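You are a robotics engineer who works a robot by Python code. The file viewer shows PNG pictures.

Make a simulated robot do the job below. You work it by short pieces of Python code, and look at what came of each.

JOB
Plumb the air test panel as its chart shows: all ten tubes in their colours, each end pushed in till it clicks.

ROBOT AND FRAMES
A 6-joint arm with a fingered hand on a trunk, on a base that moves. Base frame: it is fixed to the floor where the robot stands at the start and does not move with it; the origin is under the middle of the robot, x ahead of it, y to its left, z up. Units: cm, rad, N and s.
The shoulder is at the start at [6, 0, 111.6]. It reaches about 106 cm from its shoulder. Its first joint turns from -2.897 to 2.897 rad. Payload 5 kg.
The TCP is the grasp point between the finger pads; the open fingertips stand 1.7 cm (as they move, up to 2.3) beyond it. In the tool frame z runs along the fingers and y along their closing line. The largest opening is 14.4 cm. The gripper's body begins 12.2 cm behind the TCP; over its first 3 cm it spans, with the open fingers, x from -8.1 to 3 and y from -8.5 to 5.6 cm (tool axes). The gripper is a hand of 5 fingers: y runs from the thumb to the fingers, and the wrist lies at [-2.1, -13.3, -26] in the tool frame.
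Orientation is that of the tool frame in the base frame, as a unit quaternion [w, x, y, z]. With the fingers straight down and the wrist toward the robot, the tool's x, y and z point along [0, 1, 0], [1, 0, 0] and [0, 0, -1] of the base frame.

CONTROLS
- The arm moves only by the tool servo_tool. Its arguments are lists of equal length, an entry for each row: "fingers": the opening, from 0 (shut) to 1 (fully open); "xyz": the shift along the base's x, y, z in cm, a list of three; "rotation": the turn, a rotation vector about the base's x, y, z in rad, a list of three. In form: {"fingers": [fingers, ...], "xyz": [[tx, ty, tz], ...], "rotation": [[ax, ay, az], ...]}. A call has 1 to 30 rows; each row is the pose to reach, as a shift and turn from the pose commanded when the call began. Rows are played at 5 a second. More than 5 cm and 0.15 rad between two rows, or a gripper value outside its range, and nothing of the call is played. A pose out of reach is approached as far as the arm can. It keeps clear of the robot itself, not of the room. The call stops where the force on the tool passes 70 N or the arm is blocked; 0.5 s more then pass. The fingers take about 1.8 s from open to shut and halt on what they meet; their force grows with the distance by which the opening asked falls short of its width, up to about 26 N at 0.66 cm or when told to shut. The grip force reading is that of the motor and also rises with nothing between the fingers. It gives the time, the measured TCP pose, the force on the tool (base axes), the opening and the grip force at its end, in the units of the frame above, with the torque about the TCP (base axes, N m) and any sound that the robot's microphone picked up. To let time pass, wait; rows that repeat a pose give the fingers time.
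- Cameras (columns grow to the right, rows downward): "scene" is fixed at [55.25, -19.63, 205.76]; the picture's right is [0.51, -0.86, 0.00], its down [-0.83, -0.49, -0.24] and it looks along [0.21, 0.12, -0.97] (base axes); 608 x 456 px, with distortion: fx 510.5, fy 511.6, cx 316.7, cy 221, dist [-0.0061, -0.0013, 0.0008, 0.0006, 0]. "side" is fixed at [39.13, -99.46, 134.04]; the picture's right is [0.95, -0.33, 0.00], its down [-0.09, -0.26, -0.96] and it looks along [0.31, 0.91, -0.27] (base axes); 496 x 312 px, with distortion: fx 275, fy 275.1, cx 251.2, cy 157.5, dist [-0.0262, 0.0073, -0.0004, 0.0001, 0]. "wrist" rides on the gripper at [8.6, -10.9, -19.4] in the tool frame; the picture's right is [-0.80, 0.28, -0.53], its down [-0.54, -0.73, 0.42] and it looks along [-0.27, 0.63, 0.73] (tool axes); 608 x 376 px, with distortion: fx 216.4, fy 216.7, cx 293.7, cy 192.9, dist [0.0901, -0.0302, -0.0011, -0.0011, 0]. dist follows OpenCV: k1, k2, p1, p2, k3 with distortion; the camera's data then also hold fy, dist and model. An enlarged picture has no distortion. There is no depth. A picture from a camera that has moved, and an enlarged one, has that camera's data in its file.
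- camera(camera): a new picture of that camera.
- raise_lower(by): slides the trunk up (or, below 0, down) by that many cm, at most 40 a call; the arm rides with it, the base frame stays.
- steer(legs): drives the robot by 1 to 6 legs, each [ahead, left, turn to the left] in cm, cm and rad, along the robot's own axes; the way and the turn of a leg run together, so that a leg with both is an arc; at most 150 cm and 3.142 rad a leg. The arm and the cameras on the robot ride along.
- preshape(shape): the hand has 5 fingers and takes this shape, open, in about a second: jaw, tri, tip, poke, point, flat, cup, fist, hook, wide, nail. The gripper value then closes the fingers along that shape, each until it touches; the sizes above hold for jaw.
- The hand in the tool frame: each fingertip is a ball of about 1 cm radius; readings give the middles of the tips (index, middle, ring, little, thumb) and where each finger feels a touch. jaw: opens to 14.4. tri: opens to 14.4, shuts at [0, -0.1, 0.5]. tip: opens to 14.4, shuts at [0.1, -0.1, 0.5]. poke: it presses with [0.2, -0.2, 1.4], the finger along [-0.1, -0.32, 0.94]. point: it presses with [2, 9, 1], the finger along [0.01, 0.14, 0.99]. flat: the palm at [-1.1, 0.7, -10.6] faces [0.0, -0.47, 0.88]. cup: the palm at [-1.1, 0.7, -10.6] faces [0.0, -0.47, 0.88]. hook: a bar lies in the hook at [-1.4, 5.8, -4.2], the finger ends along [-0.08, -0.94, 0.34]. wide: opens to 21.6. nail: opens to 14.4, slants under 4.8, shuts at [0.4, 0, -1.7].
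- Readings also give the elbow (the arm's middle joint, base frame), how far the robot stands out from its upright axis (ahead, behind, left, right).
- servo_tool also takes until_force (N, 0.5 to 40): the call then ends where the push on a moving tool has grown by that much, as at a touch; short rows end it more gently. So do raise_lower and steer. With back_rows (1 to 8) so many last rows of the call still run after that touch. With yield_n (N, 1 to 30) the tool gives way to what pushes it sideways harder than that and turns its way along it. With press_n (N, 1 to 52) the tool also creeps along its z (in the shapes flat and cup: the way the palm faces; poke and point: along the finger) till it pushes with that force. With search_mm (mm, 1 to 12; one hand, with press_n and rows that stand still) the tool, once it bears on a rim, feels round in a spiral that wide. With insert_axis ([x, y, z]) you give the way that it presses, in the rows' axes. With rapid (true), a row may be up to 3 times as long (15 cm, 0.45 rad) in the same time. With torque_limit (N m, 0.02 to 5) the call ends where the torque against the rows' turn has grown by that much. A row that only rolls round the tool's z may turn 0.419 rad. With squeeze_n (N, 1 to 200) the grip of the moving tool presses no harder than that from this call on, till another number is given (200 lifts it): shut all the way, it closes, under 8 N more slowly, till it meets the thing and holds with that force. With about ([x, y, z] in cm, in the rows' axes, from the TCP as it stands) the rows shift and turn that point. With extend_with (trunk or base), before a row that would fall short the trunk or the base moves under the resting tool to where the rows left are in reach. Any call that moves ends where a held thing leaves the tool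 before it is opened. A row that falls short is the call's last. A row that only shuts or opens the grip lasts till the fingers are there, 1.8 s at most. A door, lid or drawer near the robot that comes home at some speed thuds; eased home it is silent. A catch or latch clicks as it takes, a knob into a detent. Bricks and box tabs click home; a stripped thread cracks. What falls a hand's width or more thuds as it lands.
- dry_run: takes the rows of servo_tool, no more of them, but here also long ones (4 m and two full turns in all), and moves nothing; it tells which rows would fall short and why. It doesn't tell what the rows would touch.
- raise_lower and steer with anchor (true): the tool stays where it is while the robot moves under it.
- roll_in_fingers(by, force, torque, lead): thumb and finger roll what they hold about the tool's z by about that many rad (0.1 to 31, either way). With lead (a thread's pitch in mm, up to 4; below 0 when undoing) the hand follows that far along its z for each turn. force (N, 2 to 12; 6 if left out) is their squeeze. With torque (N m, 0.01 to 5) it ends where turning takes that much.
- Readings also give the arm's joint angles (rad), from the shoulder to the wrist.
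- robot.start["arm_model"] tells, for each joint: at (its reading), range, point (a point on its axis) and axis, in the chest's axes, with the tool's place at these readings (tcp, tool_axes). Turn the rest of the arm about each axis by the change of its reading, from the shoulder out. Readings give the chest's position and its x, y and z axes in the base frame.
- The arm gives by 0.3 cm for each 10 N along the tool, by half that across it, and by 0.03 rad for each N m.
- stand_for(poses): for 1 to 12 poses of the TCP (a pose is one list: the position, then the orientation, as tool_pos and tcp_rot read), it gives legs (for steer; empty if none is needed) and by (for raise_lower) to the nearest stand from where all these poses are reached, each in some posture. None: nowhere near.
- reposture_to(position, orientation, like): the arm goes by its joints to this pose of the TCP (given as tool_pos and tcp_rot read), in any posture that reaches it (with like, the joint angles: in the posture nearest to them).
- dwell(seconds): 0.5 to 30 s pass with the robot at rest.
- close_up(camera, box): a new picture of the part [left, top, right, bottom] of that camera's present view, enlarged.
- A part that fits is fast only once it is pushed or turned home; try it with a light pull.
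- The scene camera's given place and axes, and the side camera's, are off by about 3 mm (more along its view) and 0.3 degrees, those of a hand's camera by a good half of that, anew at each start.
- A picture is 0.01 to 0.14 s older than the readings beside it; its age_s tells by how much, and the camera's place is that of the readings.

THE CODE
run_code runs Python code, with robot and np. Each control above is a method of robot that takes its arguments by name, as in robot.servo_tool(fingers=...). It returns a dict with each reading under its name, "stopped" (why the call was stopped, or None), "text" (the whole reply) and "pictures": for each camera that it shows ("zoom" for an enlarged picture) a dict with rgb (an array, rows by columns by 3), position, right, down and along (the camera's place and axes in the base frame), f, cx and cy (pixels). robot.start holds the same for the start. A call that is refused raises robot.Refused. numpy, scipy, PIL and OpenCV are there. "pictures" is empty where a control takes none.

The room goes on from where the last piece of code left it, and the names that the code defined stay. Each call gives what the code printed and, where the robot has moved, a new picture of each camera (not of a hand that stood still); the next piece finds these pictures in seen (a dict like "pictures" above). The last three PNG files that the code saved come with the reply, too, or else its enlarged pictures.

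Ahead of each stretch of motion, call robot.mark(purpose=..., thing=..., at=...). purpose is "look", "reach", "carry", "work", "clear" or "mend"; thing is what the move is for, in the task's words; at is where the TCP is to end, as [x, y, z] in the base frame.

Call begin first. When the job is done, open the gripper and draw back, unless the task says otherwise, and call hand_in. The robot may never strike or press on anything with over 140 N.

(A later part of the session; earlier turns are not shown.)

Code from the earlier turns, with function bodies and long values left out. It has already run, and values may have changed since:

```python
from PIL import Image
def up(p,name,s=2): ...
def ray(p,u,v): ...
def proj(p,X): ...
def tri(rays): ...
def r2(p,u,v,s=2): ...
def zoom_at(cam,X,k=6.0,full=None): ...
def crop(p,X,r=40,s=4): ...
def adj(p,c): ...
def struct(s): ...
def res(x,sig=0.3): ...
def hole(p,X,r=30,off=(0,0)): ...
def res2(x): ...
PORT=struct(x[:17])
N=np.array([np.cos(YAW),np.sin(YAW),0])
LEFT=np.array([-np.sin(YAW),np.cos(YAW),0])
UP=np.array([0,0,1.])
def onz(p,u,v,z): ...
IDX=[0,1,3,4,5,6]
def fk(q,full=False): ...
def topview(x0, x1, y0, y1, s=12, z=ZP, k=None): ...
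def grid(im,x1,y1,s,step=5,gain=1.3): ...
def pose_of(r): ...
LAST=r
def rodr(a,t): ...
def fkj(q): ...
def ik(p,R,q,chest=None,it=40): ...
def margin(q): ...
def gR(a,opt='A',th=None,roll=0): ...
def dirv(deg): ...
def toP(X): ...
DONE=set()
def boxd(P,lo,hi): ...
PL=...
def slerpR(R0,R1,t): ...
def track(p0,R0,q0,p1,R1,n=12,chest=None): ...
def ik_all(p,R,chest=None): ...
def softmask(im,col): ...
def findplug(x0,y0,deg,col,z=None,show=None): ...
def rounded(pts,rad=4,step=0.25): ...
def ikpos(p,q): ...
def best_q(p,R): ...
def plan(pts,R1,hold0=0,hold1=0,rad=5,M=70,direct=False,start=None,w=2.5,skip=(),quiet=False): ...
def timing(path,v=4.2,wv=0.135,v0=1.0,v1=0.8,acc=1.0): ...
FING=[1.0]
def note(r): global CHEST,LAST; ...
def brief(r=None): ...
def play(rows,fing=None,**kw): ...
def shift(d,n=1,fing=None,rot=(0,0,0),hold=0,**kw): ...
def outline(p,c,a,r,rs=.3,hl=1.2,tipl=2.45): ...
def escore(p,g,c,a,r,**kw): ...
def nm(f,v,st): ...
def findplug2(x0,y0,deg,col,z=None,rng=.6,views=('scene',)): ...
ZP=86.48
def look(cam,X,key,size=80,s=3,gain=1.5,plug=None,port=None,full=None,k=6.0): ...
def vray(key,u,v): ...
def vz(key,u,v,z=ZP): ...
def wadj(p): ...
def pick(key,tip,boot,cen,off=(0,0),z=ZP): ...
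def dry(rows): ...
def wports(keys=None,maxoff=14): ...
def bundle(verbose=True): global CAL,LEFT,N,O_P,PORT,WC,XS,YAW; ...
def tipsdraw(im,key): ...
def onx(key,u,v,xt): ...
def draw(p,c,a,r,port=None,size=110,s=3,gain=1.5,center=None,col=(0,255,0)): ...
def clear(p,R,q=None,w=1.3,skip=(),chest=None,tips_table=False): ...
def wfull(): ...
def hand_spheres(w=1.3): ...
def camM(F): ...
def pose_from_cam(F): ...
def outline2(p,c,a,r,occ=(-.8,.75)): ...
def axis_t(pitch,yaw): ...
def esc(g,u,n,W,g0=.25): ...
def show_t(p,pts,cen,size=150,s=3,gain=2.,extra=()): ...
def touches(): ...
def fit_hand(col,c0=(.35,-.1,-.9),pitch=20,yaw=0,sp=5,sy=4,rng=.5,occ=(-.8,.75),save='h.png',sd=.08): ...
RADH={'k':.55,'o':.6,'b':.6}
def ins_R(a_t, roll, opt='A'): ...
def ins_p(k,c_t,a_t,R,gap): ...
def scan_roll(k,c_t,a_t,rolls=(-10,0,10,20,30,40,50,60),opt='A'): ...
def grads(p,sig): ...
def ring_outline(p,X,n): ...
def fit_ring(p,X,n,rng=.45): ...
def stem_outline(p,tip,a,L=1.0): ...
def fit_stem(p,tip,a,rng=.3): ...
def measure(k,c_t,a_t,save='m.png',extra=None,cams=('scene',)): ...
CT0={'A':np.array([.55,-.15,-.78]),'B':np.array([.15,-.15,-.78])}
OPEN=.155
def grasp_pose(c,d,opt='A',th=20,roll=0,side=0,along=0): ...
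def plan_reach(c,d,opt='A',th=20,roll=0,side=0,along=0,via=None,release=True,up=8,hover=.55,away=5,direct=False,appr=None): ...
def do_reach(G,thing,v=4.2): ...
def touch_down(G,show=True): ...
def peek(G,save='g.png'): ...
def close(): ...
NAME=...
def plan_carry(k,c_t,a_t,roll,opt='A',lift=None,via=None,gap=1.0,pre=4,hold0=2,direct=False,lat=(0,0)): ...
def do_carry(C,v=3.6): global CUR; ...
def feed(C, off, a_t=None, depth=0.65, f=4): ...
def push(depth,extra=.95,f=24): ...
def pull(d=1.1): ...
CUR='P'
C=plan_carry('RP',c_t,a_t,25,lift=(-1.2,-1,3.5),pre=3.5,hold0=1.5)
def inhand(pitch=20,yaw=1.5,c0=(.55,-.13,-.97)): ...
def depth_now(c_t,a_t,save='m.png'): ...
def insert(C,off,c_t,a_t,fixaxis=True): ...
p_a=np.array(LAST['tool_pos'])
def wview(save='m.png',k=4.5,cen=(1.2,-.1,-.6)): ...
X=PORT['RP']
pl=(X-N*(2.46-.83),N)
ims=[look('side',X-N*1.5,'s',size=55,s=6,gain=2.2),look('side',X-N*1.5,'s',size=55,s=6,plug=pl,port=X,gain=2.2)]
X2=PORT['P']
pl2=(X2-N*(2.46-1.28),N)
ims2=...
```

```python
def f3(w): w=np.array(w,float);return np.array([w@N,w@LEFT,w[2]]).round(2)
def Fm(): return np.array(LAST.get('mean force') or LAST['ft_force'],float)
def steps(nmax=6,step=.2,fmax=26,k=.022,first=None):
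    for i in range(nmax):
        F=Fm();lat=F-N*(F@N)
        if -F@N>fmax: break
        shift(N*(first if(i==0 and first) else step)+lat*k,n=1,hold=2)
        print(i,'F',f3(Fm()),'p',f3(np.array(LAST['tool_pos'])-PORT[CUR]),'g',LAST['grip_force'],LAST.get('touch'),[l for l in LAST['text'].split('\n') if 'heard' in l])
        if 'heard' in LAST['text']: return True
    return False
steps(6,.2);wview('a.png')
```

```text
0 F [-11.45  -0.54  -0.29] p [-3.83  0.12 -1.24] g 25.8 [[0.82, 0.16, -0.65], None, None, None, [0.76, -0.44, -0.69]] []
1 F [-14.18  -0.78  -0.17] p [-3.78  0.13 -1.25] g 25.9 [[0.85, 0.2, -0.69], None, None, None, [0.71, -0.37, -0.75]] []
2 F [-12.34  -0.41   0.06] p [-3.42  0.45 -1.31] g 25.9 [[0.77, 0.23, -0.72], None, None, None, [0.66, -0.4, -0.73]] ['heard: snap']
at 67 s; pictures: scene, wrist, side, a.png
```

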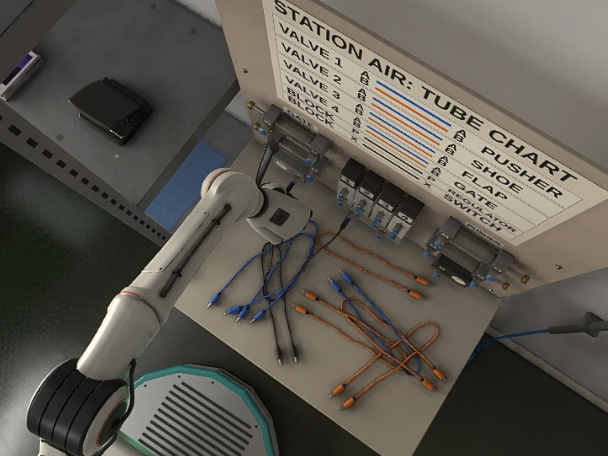

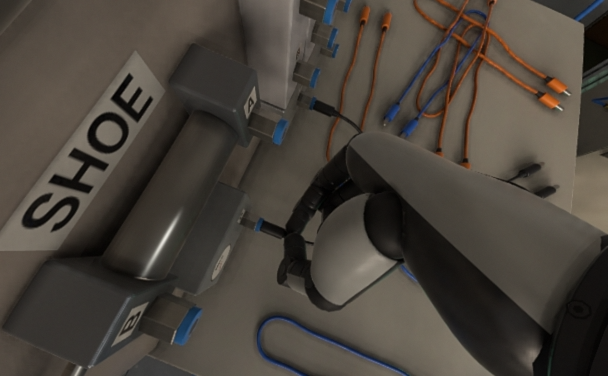

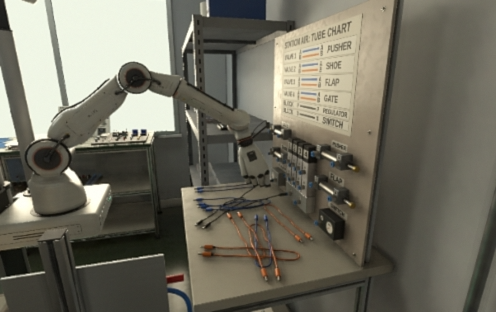

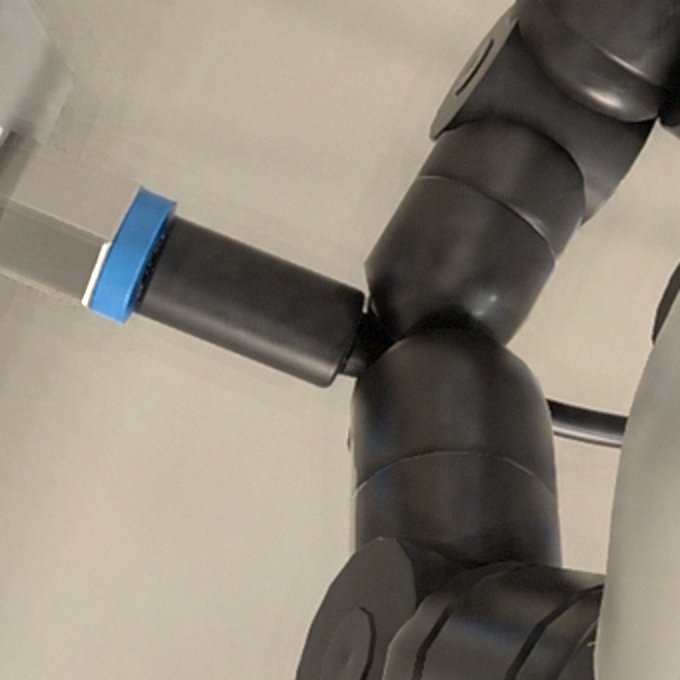

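```python
pull(.8);wview('a.png')
for dx,dy,dz in((0,0,0),(0,0,6),(8,0,0),(8,0,6),(8,-8,0),(0,-10,0)):
    ch=np.array([.08+dx,-.08+dy,111.6+dz]);print(dx,dy,dz)
    for k,ro in(('K2a',8),('K2a',0),('K2b',-8),('K2b',0),('O3a',0),('O3b',8),('O3b',0)):
        x_,y_,d_=dict(PL,K2a=(50.3,-12.4,-136),K2b=(52.8,-15,-138))[k];p_,R_=grasp_pose([x_,y_,ZP],d_,'A',20,ro)
        S=[q for q in ik_all(p_,R_,ch)]
        print('  ',k,ro,[(q[IDX].round(2),round(margin(q),2)) for q in S],clear(p_,R_,S[0] if S else None,chest=ch))
```

```text
t 68.3 p [81.03, 5.34, 90.8] F [6.4, -0.1, 0.1] w 0.0 g 26.1 tips [0.49, 0.66, -1.47] [0.04, -1.09, -1.69] q [-0.12, 0.735, 0.0, 1.365, -0.635, 0.956, 1.88] stop None ['touch: [[0.9, 0.11, -0.68], -, -, -, [0.83, -0.5, -0.59]]', "joints allow a turn about the tool's z of: [1.222, -0.698]"]
0 0 0
   K2a 8 [(array([ 0.2 ,  0.74,  1.55, -0.48,  1.74, -2.95]), np.float64(0.05)), (array([ 0.19,  0.74,  1.55, -2.55, -1.74,  1.26]), np.float64(0.31))] (1.64, 'table', 10)
   K2a 0 [(array([ 0.23,  0.84,  1.43, -0.53,  1.95, -3.11]), np.float64(-0.11)), (array([ 0.22,  0.84,  1.43, -2.41, -1.95,  1.29]), np.float64(0.45))] (1.68, 'table', 2)
   K2b -8 [(array([ 0.29,  1.03,  1.13, -0.71,  2.31,  2.92]), np.float64(0.09)), (array([ 0.29,  1.03,  1.13, -2.16, -2.31,  1.47]), np.float64(0.55))] (0.99, 'table', 2)
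   K2b 0 [(array([ 0.26,  0.92,  1.27, -0.59,  2.05,  3.12]), np.float64(-0.12)), (array([ 0.26,  0.92,  1.27, -2.36, -2.05,  1.35]), np.float64(0.51))] (1.68, 'table', 2)
   O3a 0 [] (-2.16, 'PB', 30)
   O3b 8 [(array([ 0.48,  1.2 ,  0.7 , -1.12,  2.  ,  2.29]), np.float64(0.66)), (array([ 0.48,  1.21,  0.7 , -2.94, -2.  ,  0.47]), np.float64(-0.07))] (1.64, 'table', 10)
   O3b 0 [] (1.68, 'table', 2)
0 0 6
   K2a 8 [(array([ 0.2 ,  0.85,  1.53, -0.42,  1.62, -2.91]), np.float64(0.1)), (array([ 0.19,  0.85,  1.53, -2.6 , -1.62,  1.2 ]), np.float64(0.26))] (1.64, 'table', 10)
   K2a 0 [(array([ 0.23,  0.94,  1.4 , -0.48,  1.83, -3.07]), np.float64(-0.06)), (array([ 0.22,  0.94,  1.4 , -2.47, -1.83,  1.23]), np.float64(0.4))] (1.68, 'table', 2)
   K2b -8 [(array([ 0.29,  1.13,  1.09, -0.64,  2.19,  2.98]), np.float64(0.02)), (array([ 0.29,  1.13,  1.09, -2.23, -2.19,  1.38]), np.float64(0.63))] (0.99, 'table', 2)
   K2b 0 [(array([ 0.26,  1.02,  1.25, -0.53,  1.93, -3.11]), np.float64(-0.11)), (array([ 0.26,  1.02,  1.25, -2.42, -1.93,  1.28]), np.float64(0.45))] (1.68, 'table', 2)
   O3a 0 [] (-2.16, 'PB', 30)
   O3b 8 [(array([ 0.48,  1.3 ,  0.67, -1.07,  1.91,  2.37]), np.float64(0.63)), (array([ 0.48,  1.3 ,  0.67, -2.98, -1.91,  0.46]), np.float64(-0.12))] (1.64, 'table', 10)
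   O3b 0 [] (1.68, 'table', 2)
8 0 0
   K2a 8 [(array([ 0.22,  0.57,  1.85, -0.42,  1.57, -2.91]), np.float64(0.09)), (array([ 0.22,  0.57,  1.85, -2.64, -1.57,  1.16]), np.float64(0.22))] (1.64, 'table', 10)
   K2a 0 [(array([ 0.26,  0.66,  1.75, -0.46,  1.75, -3.06]), np.float64(-0.05)), (array([ 0.26,  0.66,  1.75, -2.52, -1.75,  1.16]), np.float64(0.34))] (1.68, 'table', 2)
   K2b -8 [(array([ 0.33,  0.83,  1.51, -0.57,  2.03,  3.03]), np.float64(-0.03)), (array([ 0.33,  0.83,  1.51, -2.36, -2.03,  1.25]), np.float64(0.51))] (0.99, 'table', 2)
   K2b 0 [(array([ 0.3 ,  0.73,  1.62, -0.5 ,  1.83, -3.09]), np.float64(-0.09)), (array([ 0.3 ,  0.73,  1.62, -2.49, -1.83,  1.2 ]), np.float64(0.37))] (1.68, 'table', 2)
   O3a 0 [(array([ 0.52,  1.44,  0.3 , -1.51,  2.58,  1.91]), np.float64(0.26)), (array([ 0.52,  1.44,  0.3 , -2.56, -2.58,  0.86]), np.float64(0.26))] (-2.16, 'PB', 30)
   O3b 8 [(array([ 0.53,  0.93,  1.2 , -0.99,  1.68,  2.51]), np.float64(0.5)), (array([ 0.53,  0.93,  1.2 , -3.12, -1.68,  0.38]), np.float64(-0.25))] (1.64, 'table', 10)
   O3b 0 [(array([ 0.51,  1.05,  1.02, -1.15,  1.94,  2.34]), np.float64(0.66)), (array([ 0.51,  1.05,  1.02, -3.03, -1.94,  0.45]), np.float64(-0.17))] (1.68, 'table', 2)
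8 0 6
   K2a 8 [(array([ 0.22,  0.7 ,  1.83, -0.37,  1.43, -2.86]), np.float64(0.14)), (array([ 0.22,  0.7 ,  1.83, -2.69, -1.43,  1.1 ]), np.float64(0.17))] (1.64, 'table', 10)
   K2a 0 [(array([ 0.26,  0.78,  1.72, -0.4 ,  1.62, -3.01]), np.float64(-0.01)), (array([ 0.26,  0.78,  1.72, -2.58, -1.62,  1.1 ]), np.float64(0.28))] (1.68, 'table', 2)
   K2b -8 [(array([ 0.33,  0.94,  1.47, -0.51,  1.91,  3.09]), np.float64(-0.08)), (array([ 0.33,  0.94,  1.47, -2.42, -1.91,  1.18]), np.float64(0.44))] (0.99, 'table', 2)
   K2b 0 [(array([ 0.3 ,  0.84,  1.6 , -0.44,  1.7 , -3.04]), np.float64(-0.04)), (array([ 0.3 ,  0.84,  1.6 , -2.55, -1.7 ,  1.14]), np.float64(0.31))] (1.68, 'table', 2)
   O3a 0 [] (-2.16, 'PB', 30)
   O3b 8 [(array([ 0.53,  1.03,  1.19, -0.96,  1.59,  2.58]), np.float64(0.42)), (array([ 0.53,  1.03,  1.19,  3.12, -1.59,  0.38]), np.float64(-0.26))] (1.64, 'table', 10)
   O3b 0 [(array([ 0.51,  1.15,  0.99, -1.11,  1.85,  2.42]), np.float64(0.59)), (array([ 0.51,  1.15,  0.99, -3.08, -1.85,  0.45]), np.float64(-0.21))] (1.68, 'table', 2)
8 -8 0
   K2a 8 [(array([ 0.07,  0.55,  1.89, -0.32,  1.53, -2.79]), np.float64(0.21)), (array([ 0.07,  0.55,  1.89, -2.56, -1.53,  1.24]), np.float64(0.3))] (1.64, 'table', 10)
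   K2a 0 [(array([ 0.11,  0.63,  1.8 , -0.34,  1.7 , -2.94]), np.float64(0.06)), (array([ 0.11,  0.63,  1.8 , -2.45, -1.7 ,  1.23]), np.float64(0.41))] (1.68, 'table', 2)
   K2b -8 [(array([ 0.2 ,  0.78,  1.59, -0.44,  1.95, -3.13]), np.float64(-0.12)), (array([ 0.2 ,  0.78,  1.59, -2.3 , -1.95,  1.29]), np.float64(0.56))] (0.99, 'table', 2)
   K2b 0 [(array([ 0.16,  0.69,  1.69, -0.38,  1.77, -2.97]), np.float64(0.03)), (array([ 0.16,  0.69,  1.69, -2.43, -1.77,  1.26]), np.float64(0.43))] (1.68, 'table', 2)
   O3a 0 [(array([ 0.43,  1.15,  0.84, -1.16,  2.22,  2.36]), np.float64(0.64)), (array([ 0.43,  1.15,  0.84, -2.73, -2.22,  0.8 ]), np.float64(0.13))] (-2.16, 'PB', 30)
   O3b 8 [(array([ 0.42,  0.83,  1.39, -0.93,  1.63,  2.64]), np.float64(0.36)), (array([ 0.42,  0.83,  1.39, -3.1 , -1.63,  0.48]), np.float64(-0.23))] (1.64, 'table', 10)
   O3b 0 [(array([ 0.41,  0.94,  1.23, -1.06,  1.88,  2.49]), np.float64(0.51)), (array([ 0.41,  0.94,  1.23, -3.01, -1.88,  0.55]), np.float64(-0.15))] (1.68, 'table', 2)
0 -10 0
   K2a 8 [(array([ 0.03,  0.72,  1.59, -0.36,  1.69, -2.81]), np.float64(0.19)), (array([ 0.03,  0.72,  1.59, -2.48, -1.69,  1.36]), np.float64(0.39))] (1.64, 'table', 10)
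   K2a 0 [(array([ 0.07,  0.8 ,  1.49, -0.4 ,  1.88, -2.97]), np.float64(0.04)), (array([ 0.07,  0.8 ,  1.49, -2.34, -1.88,  1.38]), np.float64(0.52))] (1.68, 'table', 2)
   K2b -8 [(array([ 0.14,  0.96,  1.25, -0.52,  2.18,  3.11]), np.float64(-0.1)), (array([ 0.14,  0.96,  1.25, -2.13, -2.18,  1.49]), np.float64(0.68))] (0.99, 'table', 2)
   K2b 0 [(array([ 0.11,  0.87,  1.37, -0.45,  1.96, -3.  ]), np.float64(-0.0)), (array([ 0.11,  0.87,  1.37, -2.3 , -1.96,  1.42]), np.float64(0.56))] (1.68, 'table', 2)
   O3a 0 [] (-2.16, 'PB', 30)
   O3b 8 [(array([ 0.35,  1.03,  1.03, -1.  ,  1.87,  2.53]), np.float64(0.48)), (array([ 0.35,  1.03,  1.03, -2.95, -1.87,  0.58]), np.float64(-0.09))] (1.64, 'table', 10)
   O3b 0 [(array([ 0.34,  1.18,  0.78, -1.21,  2.2 ,  2.28]), np.float64(0.67)), (array([ 0.34,  1.18,  0.78, -2.8 , -2.2 ,  0.69]), np.float64(0.06))] (1.68, 'table', 2)
at 68 s; pictures: scene, wrist, side, a.png
```

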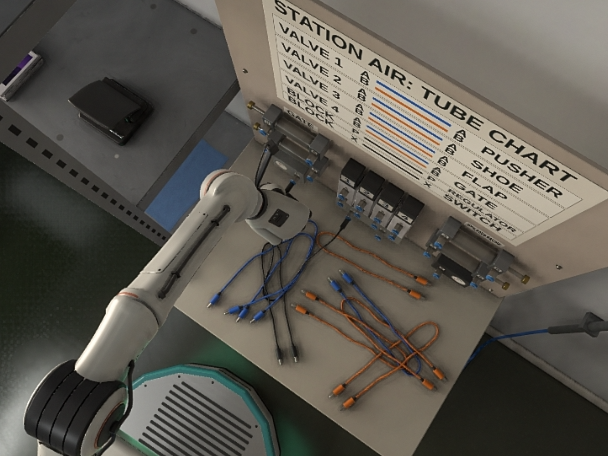

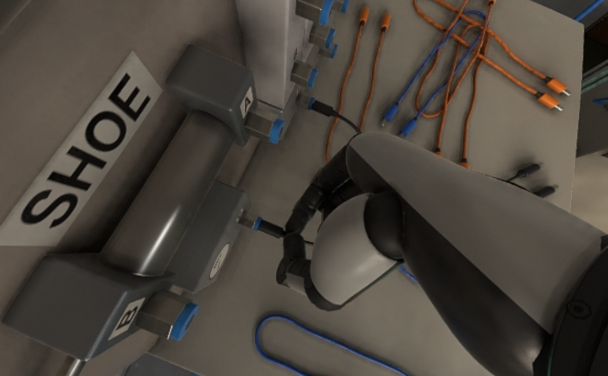

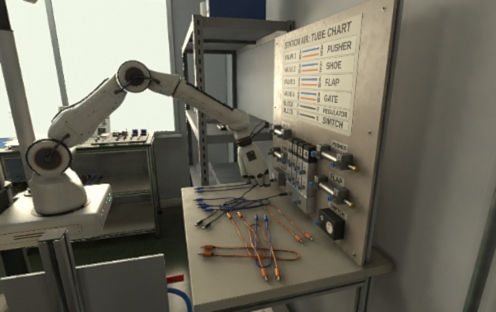

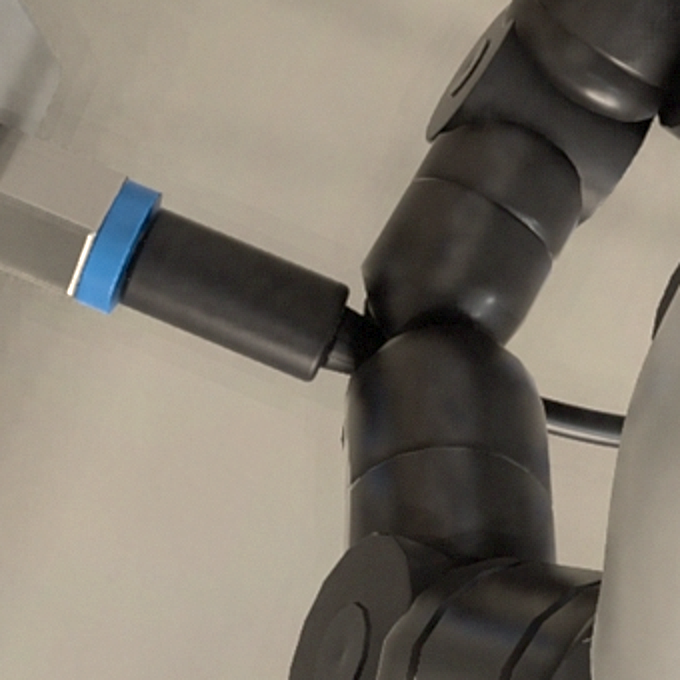

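```python
DONE.add('RP');COL='o'
c,d,sc,im=findplug2(77.5,-32.7,-88,'o');print(c,d,sc);c2_,d2_,sc,im2=findplug2(81.1,-32.5,-88,'o');print(c2_,d2_,sc)
Image.fromarray(np.hstack([im,im2])).save('a.png')
for th in(20,30,35,40,45):
    t=np.radians(th);CT0['B']=np.array([.35,-.15,-1.7])+.87*np.array([np.sin(t),0,np.cos(t)])+.3*np.array([-np.cos(t),0,np.sin(t)])
    for ro in(8,12):
        p_,R_=grasp_pose(c,d,'B',th,ro);S=ik_all(p_,R_)
        print(th,ro,clear(p_,R_,S[0],w=2.3),[(q[IDX].round(2),round(margin(q),2)) for q in S])
    p_,R_=grasp_pose([76.5,-27,ZP],0,'B',th,8);S=ik_all(p_,R_);print('   set',clear(p_,R_,S[0] if S else None,w=2.3),[(q[IDX].round(2),round(margin(q),2)) for q in S])
tv=topview(46,88,-50,22,14);Image.fromarray(grid(tv,88,22,14)).save('b.png')
```

```text
[ 77.578 -32.828  86.52 ] -86.19190904573718 0.4606783945370336
[ 81.183 -32.583  86.52 ] -86.04332472850108 0.46871110546174694
20 8 (-0.68, 'SX', 10) [(array([ 0.47,  0.79,  1.51,  1.58,  0.14, -2.23]), np.float64(0.78)), (array([ 0.47,  0.79,  1.51, -1.49, -0.14,  0.99]), np.float64(1.06))]
20 12 (-0.61, 'SX', 10) [(array([ 0.48,  0.79,  1.56,  2.14,  0.22, -2.81]), np.float64(0.19)), (array([ 0.48,  0.79,  1.56, -0.9 , -0.22,  0.44]), np.float64(1.0))]
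   set (1.03, 'table', 2) []
30 8 (-0.04, 'SX', 10) [(array([ 0.41,  0.78,  1.58, -2.92,  0.17,  2.2 ]), np.float64(-0.06)), (array([ 0.41,  0.78,  1.58,  0.31, -0.17, -0.86]), np.float64(0.99))]
30 12 (0.03, 'SX', 10) [(array([0.42, 0.77, 1.63, 3.11, 0.29, 2.41]), np.float64(-0.25)), (array([ 0.42,  0.77,  1.63,  0.12, -0.29, -0.59]), np.float64(0.94))]
   set (0.9, 'table', 2) [(array([ 0.62,  1.22,  0.74,  0.42,  1.69, -3.13]), np.float64(-0.13)), (array([ 0.62,  1.22,  0.74, -1.69, -1.69,  1.04]), np.float64(0.71))]
35 8 (0.29, 'SX', 10) [(array([ 0.38,  0.78,  1.61, -2.7 ,  0.28,  1.89]), np.float64(0.16)), (array([ 0.38,  0.78,  1.61,  0.58, -0.28, -1.11]), np.float64(0.96))]
35 12 (0.34, 'SX', 10) [(array([ 0.39,  0.78,  1.65, -2.94,  0.38,  2.11]), np.float64(-0.08)), (array([ 0.39,  0.78,  1.65,  0.39, -0.38, -0.84]), np.float64(0.91))]
   set (0.82, 'table', 2) [(array([0.64, 1.16, 0.88, 0.53, 1.61, 3.05]), np.float64(-0.05)), (array([ 0.64,  1.16,  0.88, -1.65, -1.61,  0.87]), np.float64(0.85))]
40 8 (0.61, 'SX', 10) [(array([ 0.35,  0.79,  1.63, -2.63,  0.4 ,  1.73]), np.float64(0.24)), (array([ 0.35,  0.79,  1.63,  0.72, -0.4 , -1.21]), np.float64(0.94))]
40 12 (0.38, 'table', 2) [(array([ 0.36,  0.79,  1.67, -2.83,  0.49,  1.91]), np.float64(0.03)), (array([ 0.36,  0.79,  1.67,  0.56, -0.49, -0.98]), np.float64(0.9))]
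   set (0.73, 'table', 2) [(array([0.65, 1.12, 0.99, 0.63, 1.55, 2.94]), np.float64(0.06)), (array([ 0.65,  1.12,  0.99, -1.6 , -1.55,  0.71]), np.float64(0.94))]
45 8 (0.66, 'table', 2) [(array([ 0.32,  0.8 ,  1.64, -2.6 ,  0.52,  1.62]), np.float64(0.26)), (array([ 0.32,  0.8 ,  1.64,  0.8 , -0.52, -1.26]), np.float64(0.92))]
45 12 (0.27, 'table', 2) [(array([ 0.33,  0.8 ,  1.68, -2.77,  0.6 ,  1.77]), np.float64(0.1)), (array([ 0.33,  0.8 ,  1.68,  0.68, -0.6 , -1.07]), np.float64(0.89))]
   set (0.62, 'table', 2) [(array([0.66, 1.1 , 1.08, 0.72, 1.52, 2.82]), np.float64(0.18)), (array([ 0.66,  1.1 ,  1.07, -1.53, -1.52,  0.56]), np.float64(0.96))]
at 68 s; pictures: a.png, b.png
```

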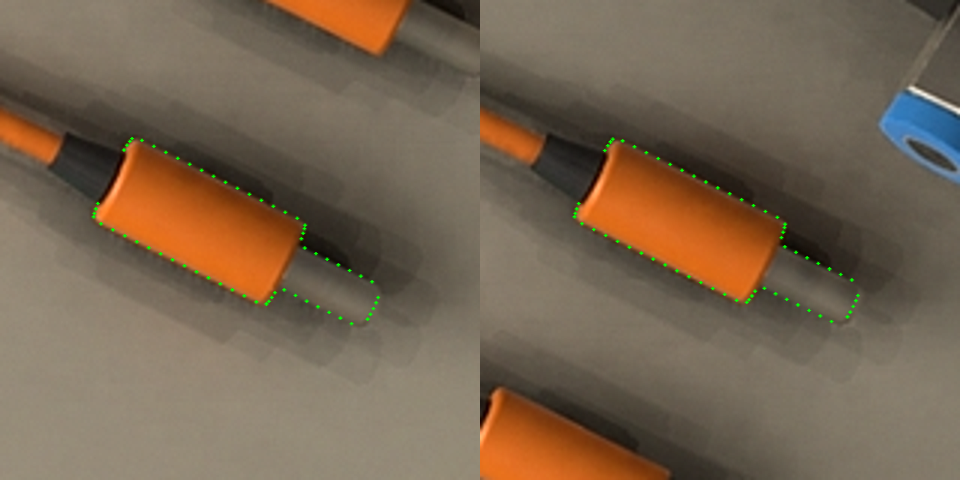

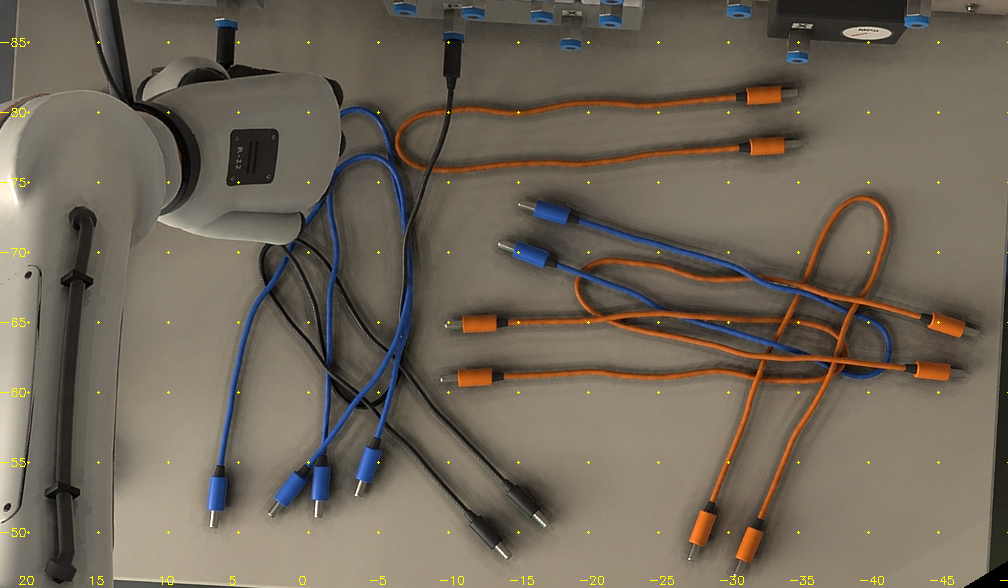

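```python
def ct0A(th,fw=.5):
    t=np.radians(th);return np.array([.35,-.15,-1.7])+.87*np.array([-np.sin(t),0,np.cos(t)])+fw*np.array([np.cos(t),0,np.sin(t)])
def grasp_pose(c,d,opt='A',th=20,roll=0,side=0,along=0):
    CT0['A']=ct0A(th)+[0,0,-.06];R=gR(dirv(d),opt,th,roll);lf=np.cross(UP,dirv(d))
    return np.array([c[0],c[1],c[2]])+lf*side+dirv(d)*along-R@CT0[opt],R
print(ct0A(20))
for cc in(c,c2_):
  for psi in(-35,-45,-52,-58,-65):
    best=[]
    for th in(20,23,26,29):
        for ro in(4,8,11,14):
            p_,R_=grasp_pose(cc,psi,'A',th,ro,along=-.3);cl=clear(p_,R_,None,w=2.9);best.append((cl,th,ro))
    best.sort(reverse=True);p_,R_=grasp_pose(cc,psi,'A',best[0][1],best[0][2]);q=best_q(p_,R_)
    print(psi,best[:3],None if q is None else (q[IDX].round(2),clear(p_,R_,q,w=2.9)))
```

```text
[ 0.522 -0.15  -0.711]
-35 [((1.25, 'table', 14), 26, 8), ((1.24, 'valves', 31), 29, 4), ((1.19, 'cyl-1112', 31), 23, 8)] (array([ 0.25,  0.97,  1.16, -1.1 ,  1.16,  2.24]), (1.25, 'table', 14))
-45 [((0.95, 'table', 14), 29, 8), ((0.86, 'cyl-1112', 31), 26, 8), ((0.71, 'table', 14), 29, 11)] (array([ 0.22,  1.04,  1.05, -1.14,  1.32,  2.35]), (0.95, 'table', 14))
-52 [((0.93, 'cyl-1112', 31), 29, 8), ((0.71, 'table', 14), 29, 11), ((0.43, 'PA', 31), 29, 14)] (array([ 0.21,  1.12,  0.91, -1.16,  1.48,  2.33]), (0.66, 'cyl-1112', 31))
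-58 [((0.36, 'PA', 31), 29, 11), ((0.15, 'cyl-1112', 31), 29, 8), ((-0.03, 'PA', 31), 29, 14)] (array([ 0.22,  1.15,  0.83, -1.12,  1.54,  2.36]), (0.2, 'PA', 31))
-65 [((-0.23, 'cyl-1112', 31), 29, 11), ((-0.45, 'PA', 31), 29, 14), ((-0.55, 'PA', 31), 23, 14)] (array([ 0.21,  1.26,  0.63, -1.17,  1.74,  2.32]), (-0.35, 'cyl-1112', 31))
-35 [((0.37, 'cyl-1112', 31), 29, 14), ((0.17, 'valves', 31), 29, 11), ((-0.13, 'valves', 31), 23, 8)] (array([ 0.26,  1.02,  1.06, -1.  ,  1.09,  2.25]), (0.08, 'cyl-1112', 31))
-45 [((-0.05, 'cyl-1112', 31), 29, 11), ((-0.16, 'panel', 31), 26, 8), ((-0.6, 'cyl-1112', 31), 29, 14)] (array([ 0.22,  1.14,  0.85, -1.09,  1.37,  2.26]), (-0.24, 'cyl-1112', 31))
-52 [((-0.44, 'cyl-1112', 31), 29, 11), ((-0.64, '4A', 29), 29, 8), ((-1.08, 'cyl-1112', 31), 26, 11)] (array([ 0.21,  1.24,  0.66, -1.13,  1.55,  2.23]), (-0.62, 'cyl-1112', 31))
-58 [((-1.4, '4A', 29), 29, 11), ((-1.51, 'cyl-1112', 31), 29, 14), ((-1.64, 'cyl-1112', 31), 26, 14)] (array([ 0.2 ,  1.57,  0.04, -1.27,  1.95,  1.96]), (-1.67, '4A', 29))
-65 [((-2.23, '4A', 29), 29, 14), ((-2.72, '4A', 29), 26, 14), ((-2.93, '4A', 29), 23, 14)] None
at 68 s; pictures: none, as the robot has not moved
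```

```python
def do_reach(G,thing,v=4.2,op=None):
    assert G['info']['ok'] and G['info']['margin']>0.02
    rows=timing(G['path'],v=v,v0=.8,v1=.5,acc=.8);op=op or OPEN
    if G['release']:
        robot.mark(purpose='clear',thing='tube end in '+NAME[CUR],at=rows[4][0].tolist())
        shift([0,0,0],n=1,fing=OPEN);DONE.add(CUR)
    robot.mark(purpose='reach',thing=thing,at=G['pg'].tolist())
    play(rows,fing=[FING[0]]*5+[op]*(len(rows)-5));brief()
def peek(G,save='g.png',k=4.5):
    pz=toolcam(wzoom(CT0['A'],k=k))
    im=show_t(pz,outline2(pz,CT0['A'],axis_t(G['th'],0),RADH[COL],occ=(0,0))[0],CT0['A'],size=160,s=2)
    Image.fromarray(im).save(save)
O1a=(c,d);O1b=(c2_,d2_)
G=plan_reach(c,-45,'A',27,8,along=-.2,up=9,away=4,appr=(-4,2,0),via=[(72,-8,99)],hover=1.6)
assert G['info']['clear'][0]>.2
do_reach(G,'orange tube end',op=.23);peek(G,k=3)
p,R=pose_of(LAST)
Image.fromarray(np.hstack([look('side',p+R@[9.25,-11.6,-20.7],'s',size=110,s=3,k=4),look('side',c,'s',size=110,s=3,k=4)])).save('a.png')
```

```text
{'ok': True, 'L': np.float64(50.9), 'rot': 0.86, 'margin': np.float64(0.74), 'j6min': np.float64(0.94), 'j4min': np.float64(1.03), 'clear': (0.48, 'PA', 31), 'at': 0.97, 'q': array([ 0.23,  1.02,  1.03, -1.12,  1.37,  2.26])}
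at grasp (1.11, 'cyl-1112', 31)
t 74.4 p [77.09, -32.8, 87.28] F [0.8, 0.0, 0.3] w 3.23 g 0.1 tips [0.31, 2.61, -1.56] [0.25, -2.8, -1.9] q [0.229, 1.016, 0.0, 1.038, -1.121, 1.361, 2.269] stop None ["joints allow a turn about the tool's z of: [0.698, -1.571]"]
at 74 s; pictures: scene, wrist, side, g.png, a.png
```

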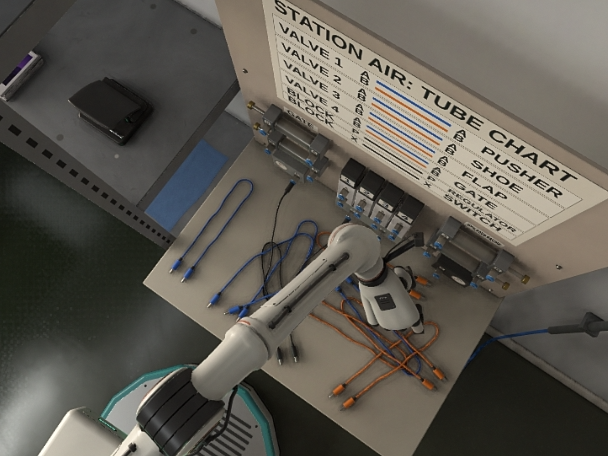

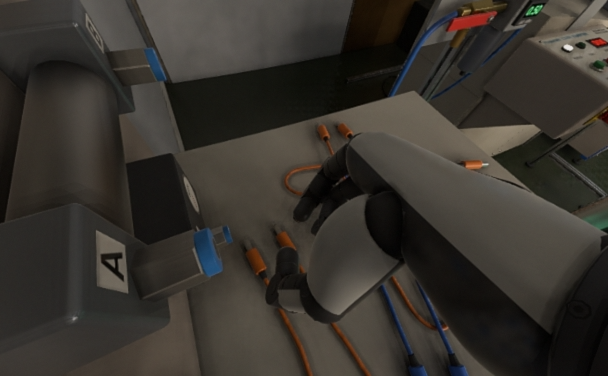

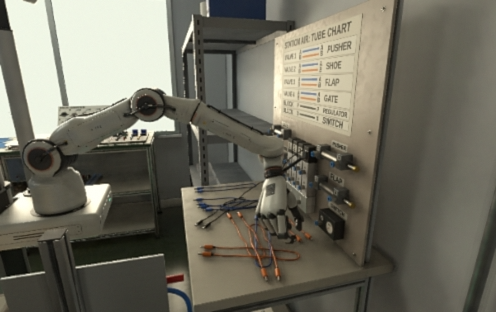

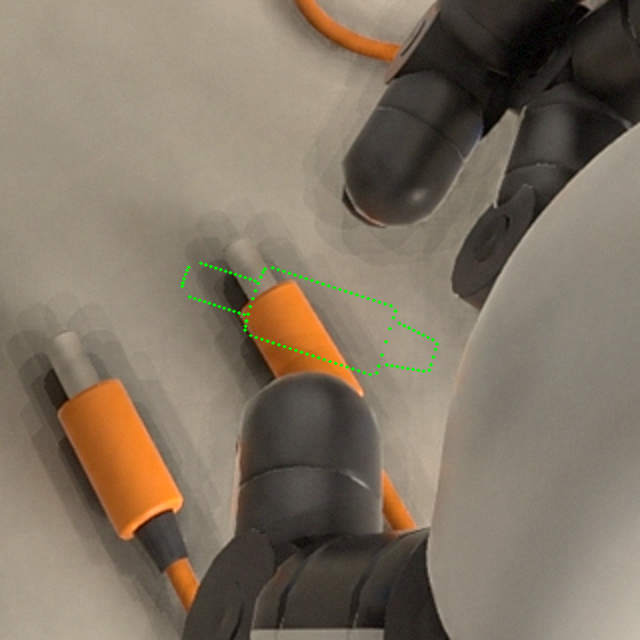

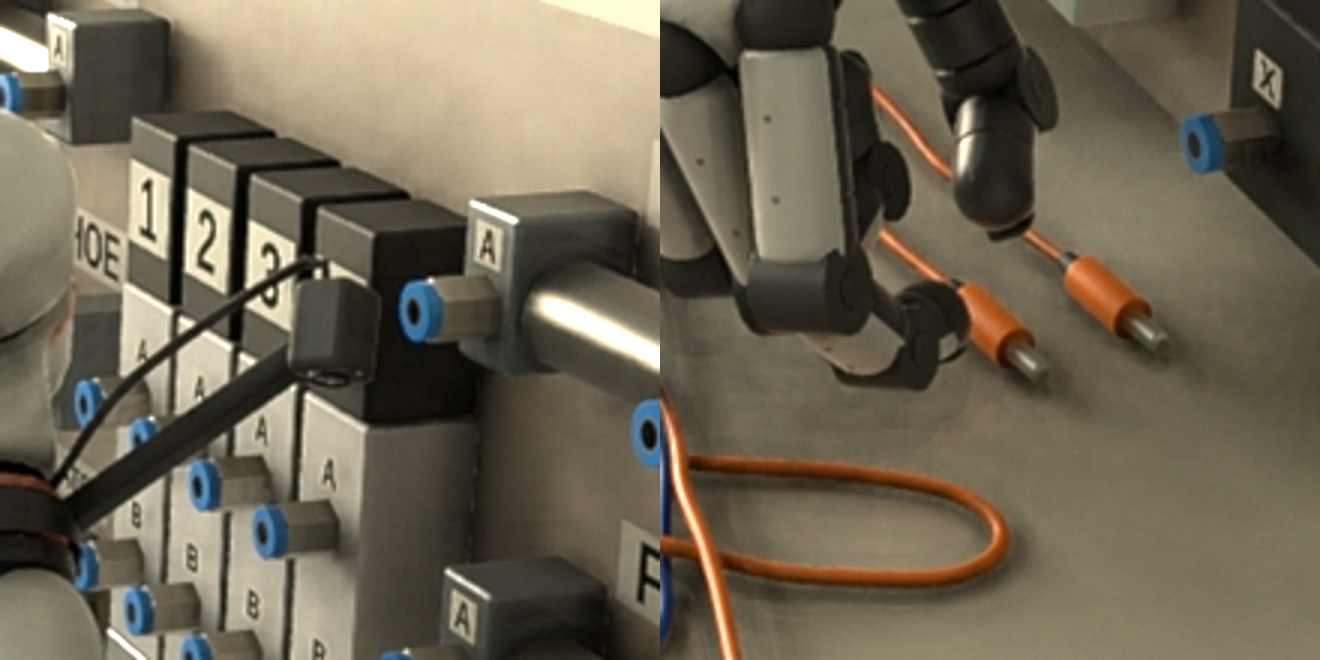

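```python
shift([0,0,-2.0],n=6,until_force=2.5);brief();print(G['pg'][2]);peek(G,'a.png',k=3.5)
p,R=pose_of(LAST)
if p[2]<G['pg'][2]+.35:
    close();peek(G,'b.png')
```

```text
t 76.1 p [77.05, -32.85, 85.96] F [-0.1, 0.7, 1.1] w 3.24 g 0.0 tips [0.31, 2.61, -1.56] [0.25, -2.8, -1.9] q [0.23, 1.035, 0.0, 1.038, -1.122, 1.344, 2.286] stop stopped in row 6: the force on the tool changed by as much as was asked; the commanded pose now lies on the row's line, as far along as the tool got ['touch: [[-0.49, 3.23, -0.81], -, -, -, -]', "joints allow a turn about the tool's z of: [0.698, -1.571]", "stopped in row 6: the force on the tool changed by as much as was asked; the commanded pose now lies on the row's line, as far along as the tool got"]
85.65039680576801
t 78.8 p [76.99, -32.96, 85.86] F [-1.1, -0.3, 2.4] w 0.4 g 6.2 tips [0.5, 1.01, -1.6] [0.35, -1.74, -1.83] q [0.23, 1.038, 0.0, 1.038, -1.121, 1.339, 2.292] stop None ['mean force: [0.16, 0.27, 2.83]', 'touch: [[0.3, 0.29, -0.75], -, -, -, [0.01, -0.81, -0.88]]', "joints allow a turn about the tool's z of: [0.698, -1.571]"]
at 79 s; pictures: scene, wrist, side, a.png, b.png
```

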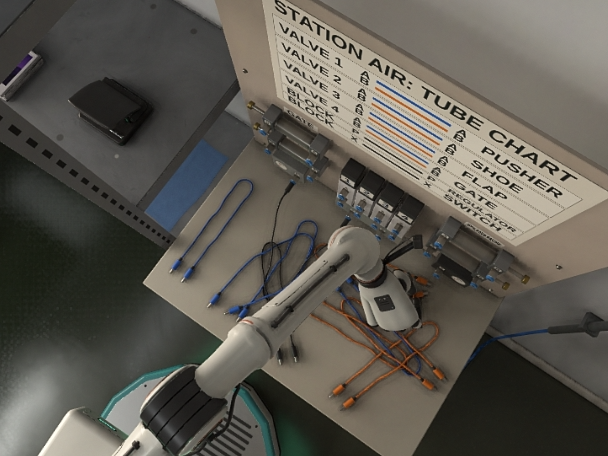

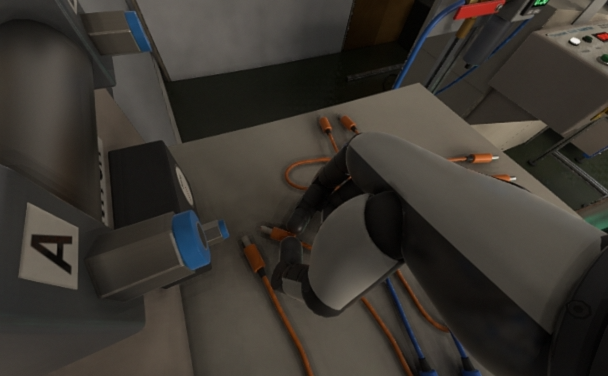

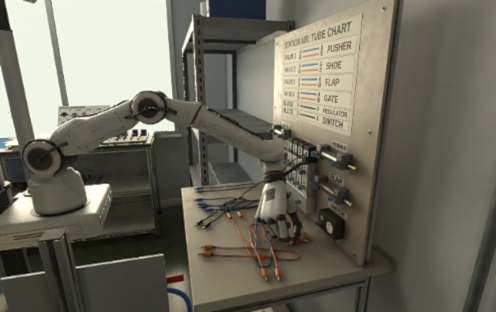

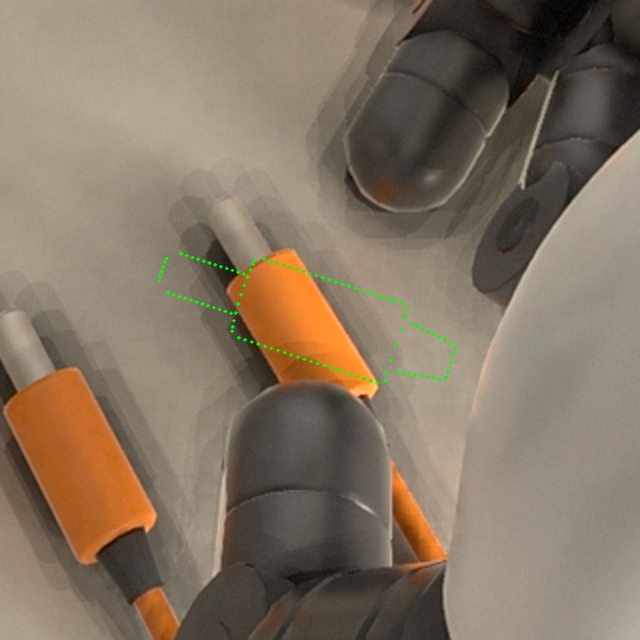

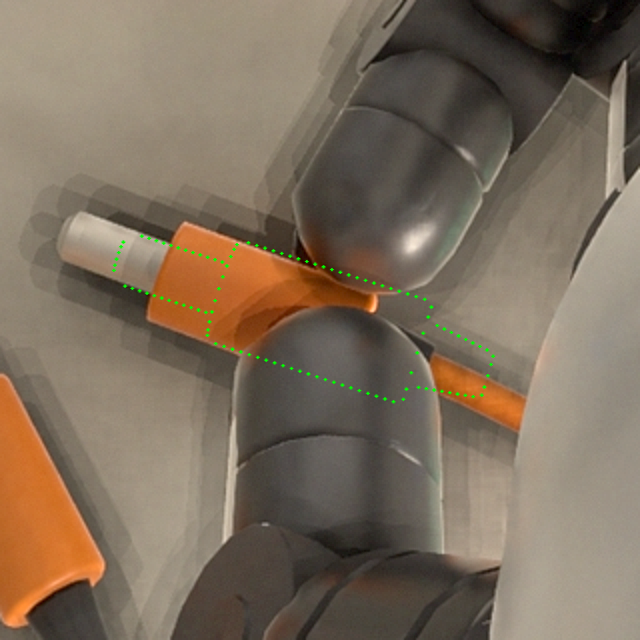

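```python
fw=dirv(-45)*.65
note(robot.servo_tool(fingers=[.105,.105],xyz=[[0,0,.12],(fw+UP*.12).tolist()],rotation=[[0,0,0]]*2));FING[0]=.105;brief()
close();peek(G,'b.png')
c_t,a_t,_=fit_hand('o',CT0['A'],27,2,sp=.5,sy=5)
scan_roll('SB',c_t,a_t);scan_roll('2B',c_t,a_t)
```

```text
t 79.7 p [77.52, -33.26, 85.72] F [0.6, 0.3, -0.2] w 0.86 g 0.1 tips [0.42, 1.34, -1.57] [0.22, -1.96, -1.84] q [0.234, 1.058, 0.0, 1.0, -1.119, 1.356, 2.267] stop None ["joints allow a turn about the tool's z of: [0.698, -1.571]"]
t 81.5 p [77.47, -33.22, 85.69] F [0.0, 0.2, 1.9] w 0.45 g 6.0 tips [0.55, 1.12, -1.71] [0.35, -1.56, -1.7] q [0.234, 1.056, 0.0, 1.005, -1.121, 1.351, 2.272] stop None ['mean force: [0.07, -0.06, 2.19]', 'touch: [[0.33, 0.39, -0.8], -, -, -, [0.07, -0.76, -0.78]]', "joints allow a turn about the tool's z of: [0.698, -1.571]"]
in hand c [-0.047 -0.41  -0.854] pitch 26.9 yaw 2.3 score 0.322
SB -10 (-4.89, 'post', 38) (array([-0.4,  0.9,  1. , -1.4,  1.6,  1.9]), np.float64(0.95))
SB 0 (-2.12, 'post', 38) (array([-0.4,  0.8,  1.1, -1.2,  1.5,  2. ]), np.float64(1.03))
SB 10 (1.29, 'post', 38) (array([-0.3,  0.8,  1.1, -1. ,  1.3,  2. ]), np.float64(1.03))
SB 20 (2.03, 'cyl1102', 6) (array([-0.2,  0.7,  1.2, -0.8,  1.2,  2. ]), np.float64(1.04))
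SB 30 (2.03, 'cyl1102', 6) (array([-0.2,  0.7,  1.2, -0.6,  1.1,  1.9]), np.float64(1.1))
SB 40 (1.82, 'GB', 4) (array([-0.1,  0.6,  1.3, -0.3,  1. ,  1.8]), np.float64(1.21))
SB 50 (2.03, 'SA', 8) (array([-0. ,  0.6,  1.3, -0.1,  0.9,  1.6]), np.float64(1.23))
SB 60 (2.21, 'cyl1102', 5) (array([0. , 0.6, 1.4, 0.2, 0.9, 1.4]), np.float64(1.2))
2B -10 (0.37, '3A', 7) (array([-0.1,  0.7,  1.4, -1.4,  1.1,  2.1]), np.float64(0.89))
2B 0 (0.01, '3B', 6) (array([-0. ,  0.7,  1.4, -1.2,  1. ,  2. ]), np.float64(0.96))
2B 10 (-0.55, '3B', 6) (array([ 0.1,  0.7,  1.4, -0.9,  0.9,  1.9]), np.float64(1.08))
2B 20 (-0.8, '3B', 6) (array([ 0.1,  0.7,  1.4, -0.7,  0.9,  1.7]), np.float64(1.2))
2B 30 (-0.56, '3B', 6) (array([ 0.2,  0.7,  1.3, -0.4,  0.8,  1.5]), np.float64(1.22))
2B 40 (-0.01, '3B', 6) (array([ 0.3,  0.7,  1.3, -0.1,  0.9,  1.3]), np.float64(1.25))
2B 50 (0.31, '2A', 2) (array([0.3, 0.7, 1.3, 0.1, 1. , 1.1]), np.float64(1.25))
2B 60 (0.13, '2A', 2) (array([0.4, 0.8, 1.2, 0.3, 1.1, 1. ]), np.float64(1.2))
at 82 s; pictures: scene, wrist, side, b.png, h.png
```

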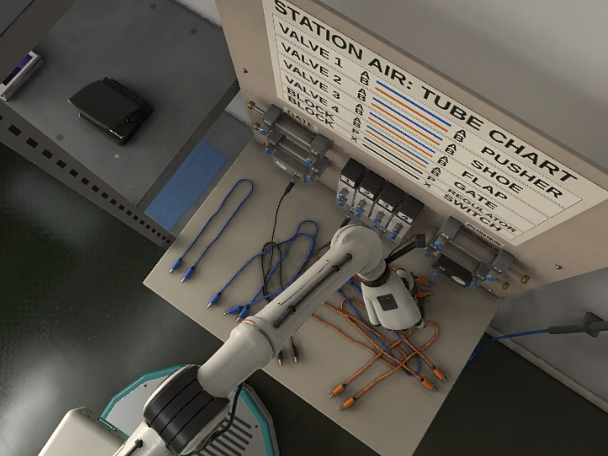

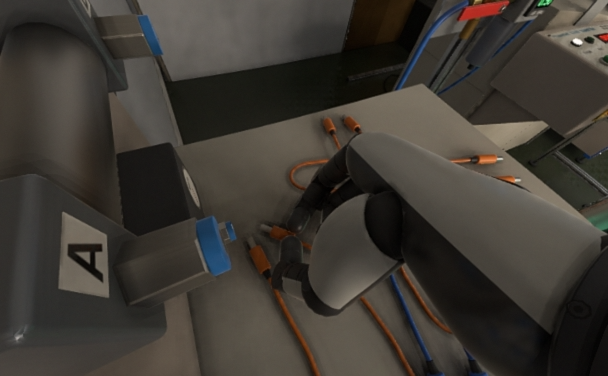

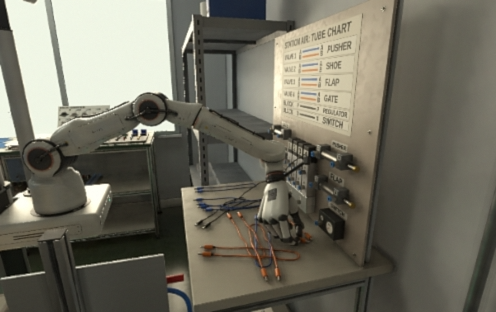

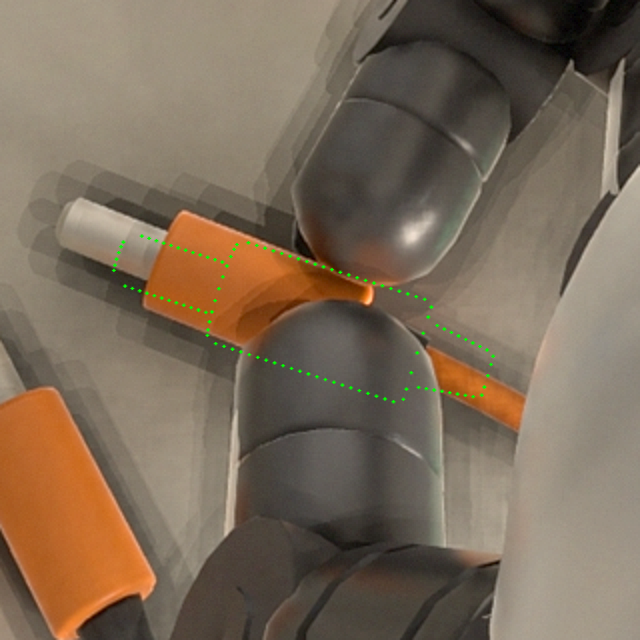

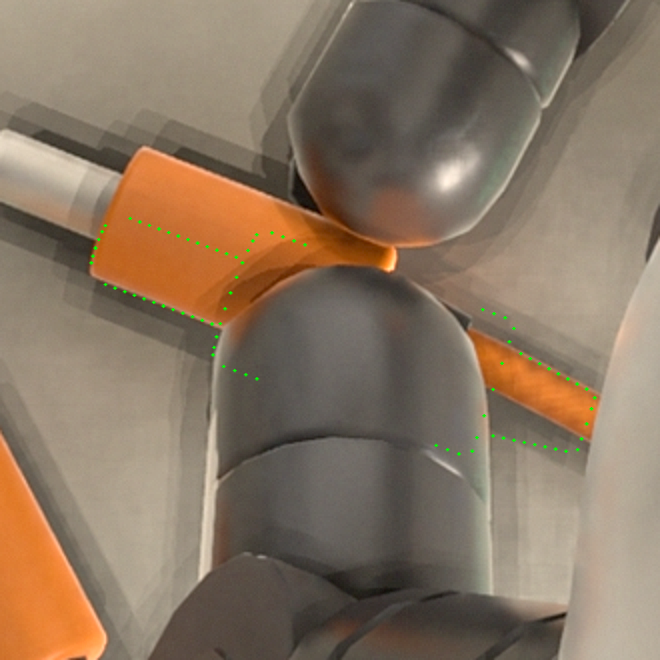

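```python
robot.mark(purpose='mend',thing='orange tube end',at=(np.array(LAST['tool_pos'])+[-1.5,0,0]).tolist())
p,R=pose_of(LAST);Rg=gR(dirv(-38),'A',23,6);g=p+R@CT0['A'];g2=g+np.array([-2.0,.6,0]);p2=g2-Rg@CT0['A']
print(clear(p2+dirv(-38)*.9,Rg,w=2.3))
play([(p+(p2-p)*t+UP*h,slerpR(R,Rg,t)) for t,h in((.1,.3),(.45,.4),(.85,.35),(1,.15))],fing=0)
shift([0,0,0],n=2,fing=OPEN);brief()
G['th']=23;CT0['A']=ct0A(23)+[0,0,-.06];peek(G,'a.png')
```

```text
(1.37, 'cyl-1112', 31)
t 84.6 p [75.56, -32.75, 85.75] F [-0.1, 0.0, 1.1] w 2.2 g 0.0 tips [0.42, 2.23, -1.55] [0.3, -2.18, -1.86] q [0.246, 0.974, 0.0, 1.141, -1.108, 1.267, 2.182] stop None ['mean force: [-0.09, -0.06, 0.19]', "joints allow a turn about the tool's z of: [0.873, -1.571]"]
at 85 s; pictures: scene, wrist, side, a.png
```

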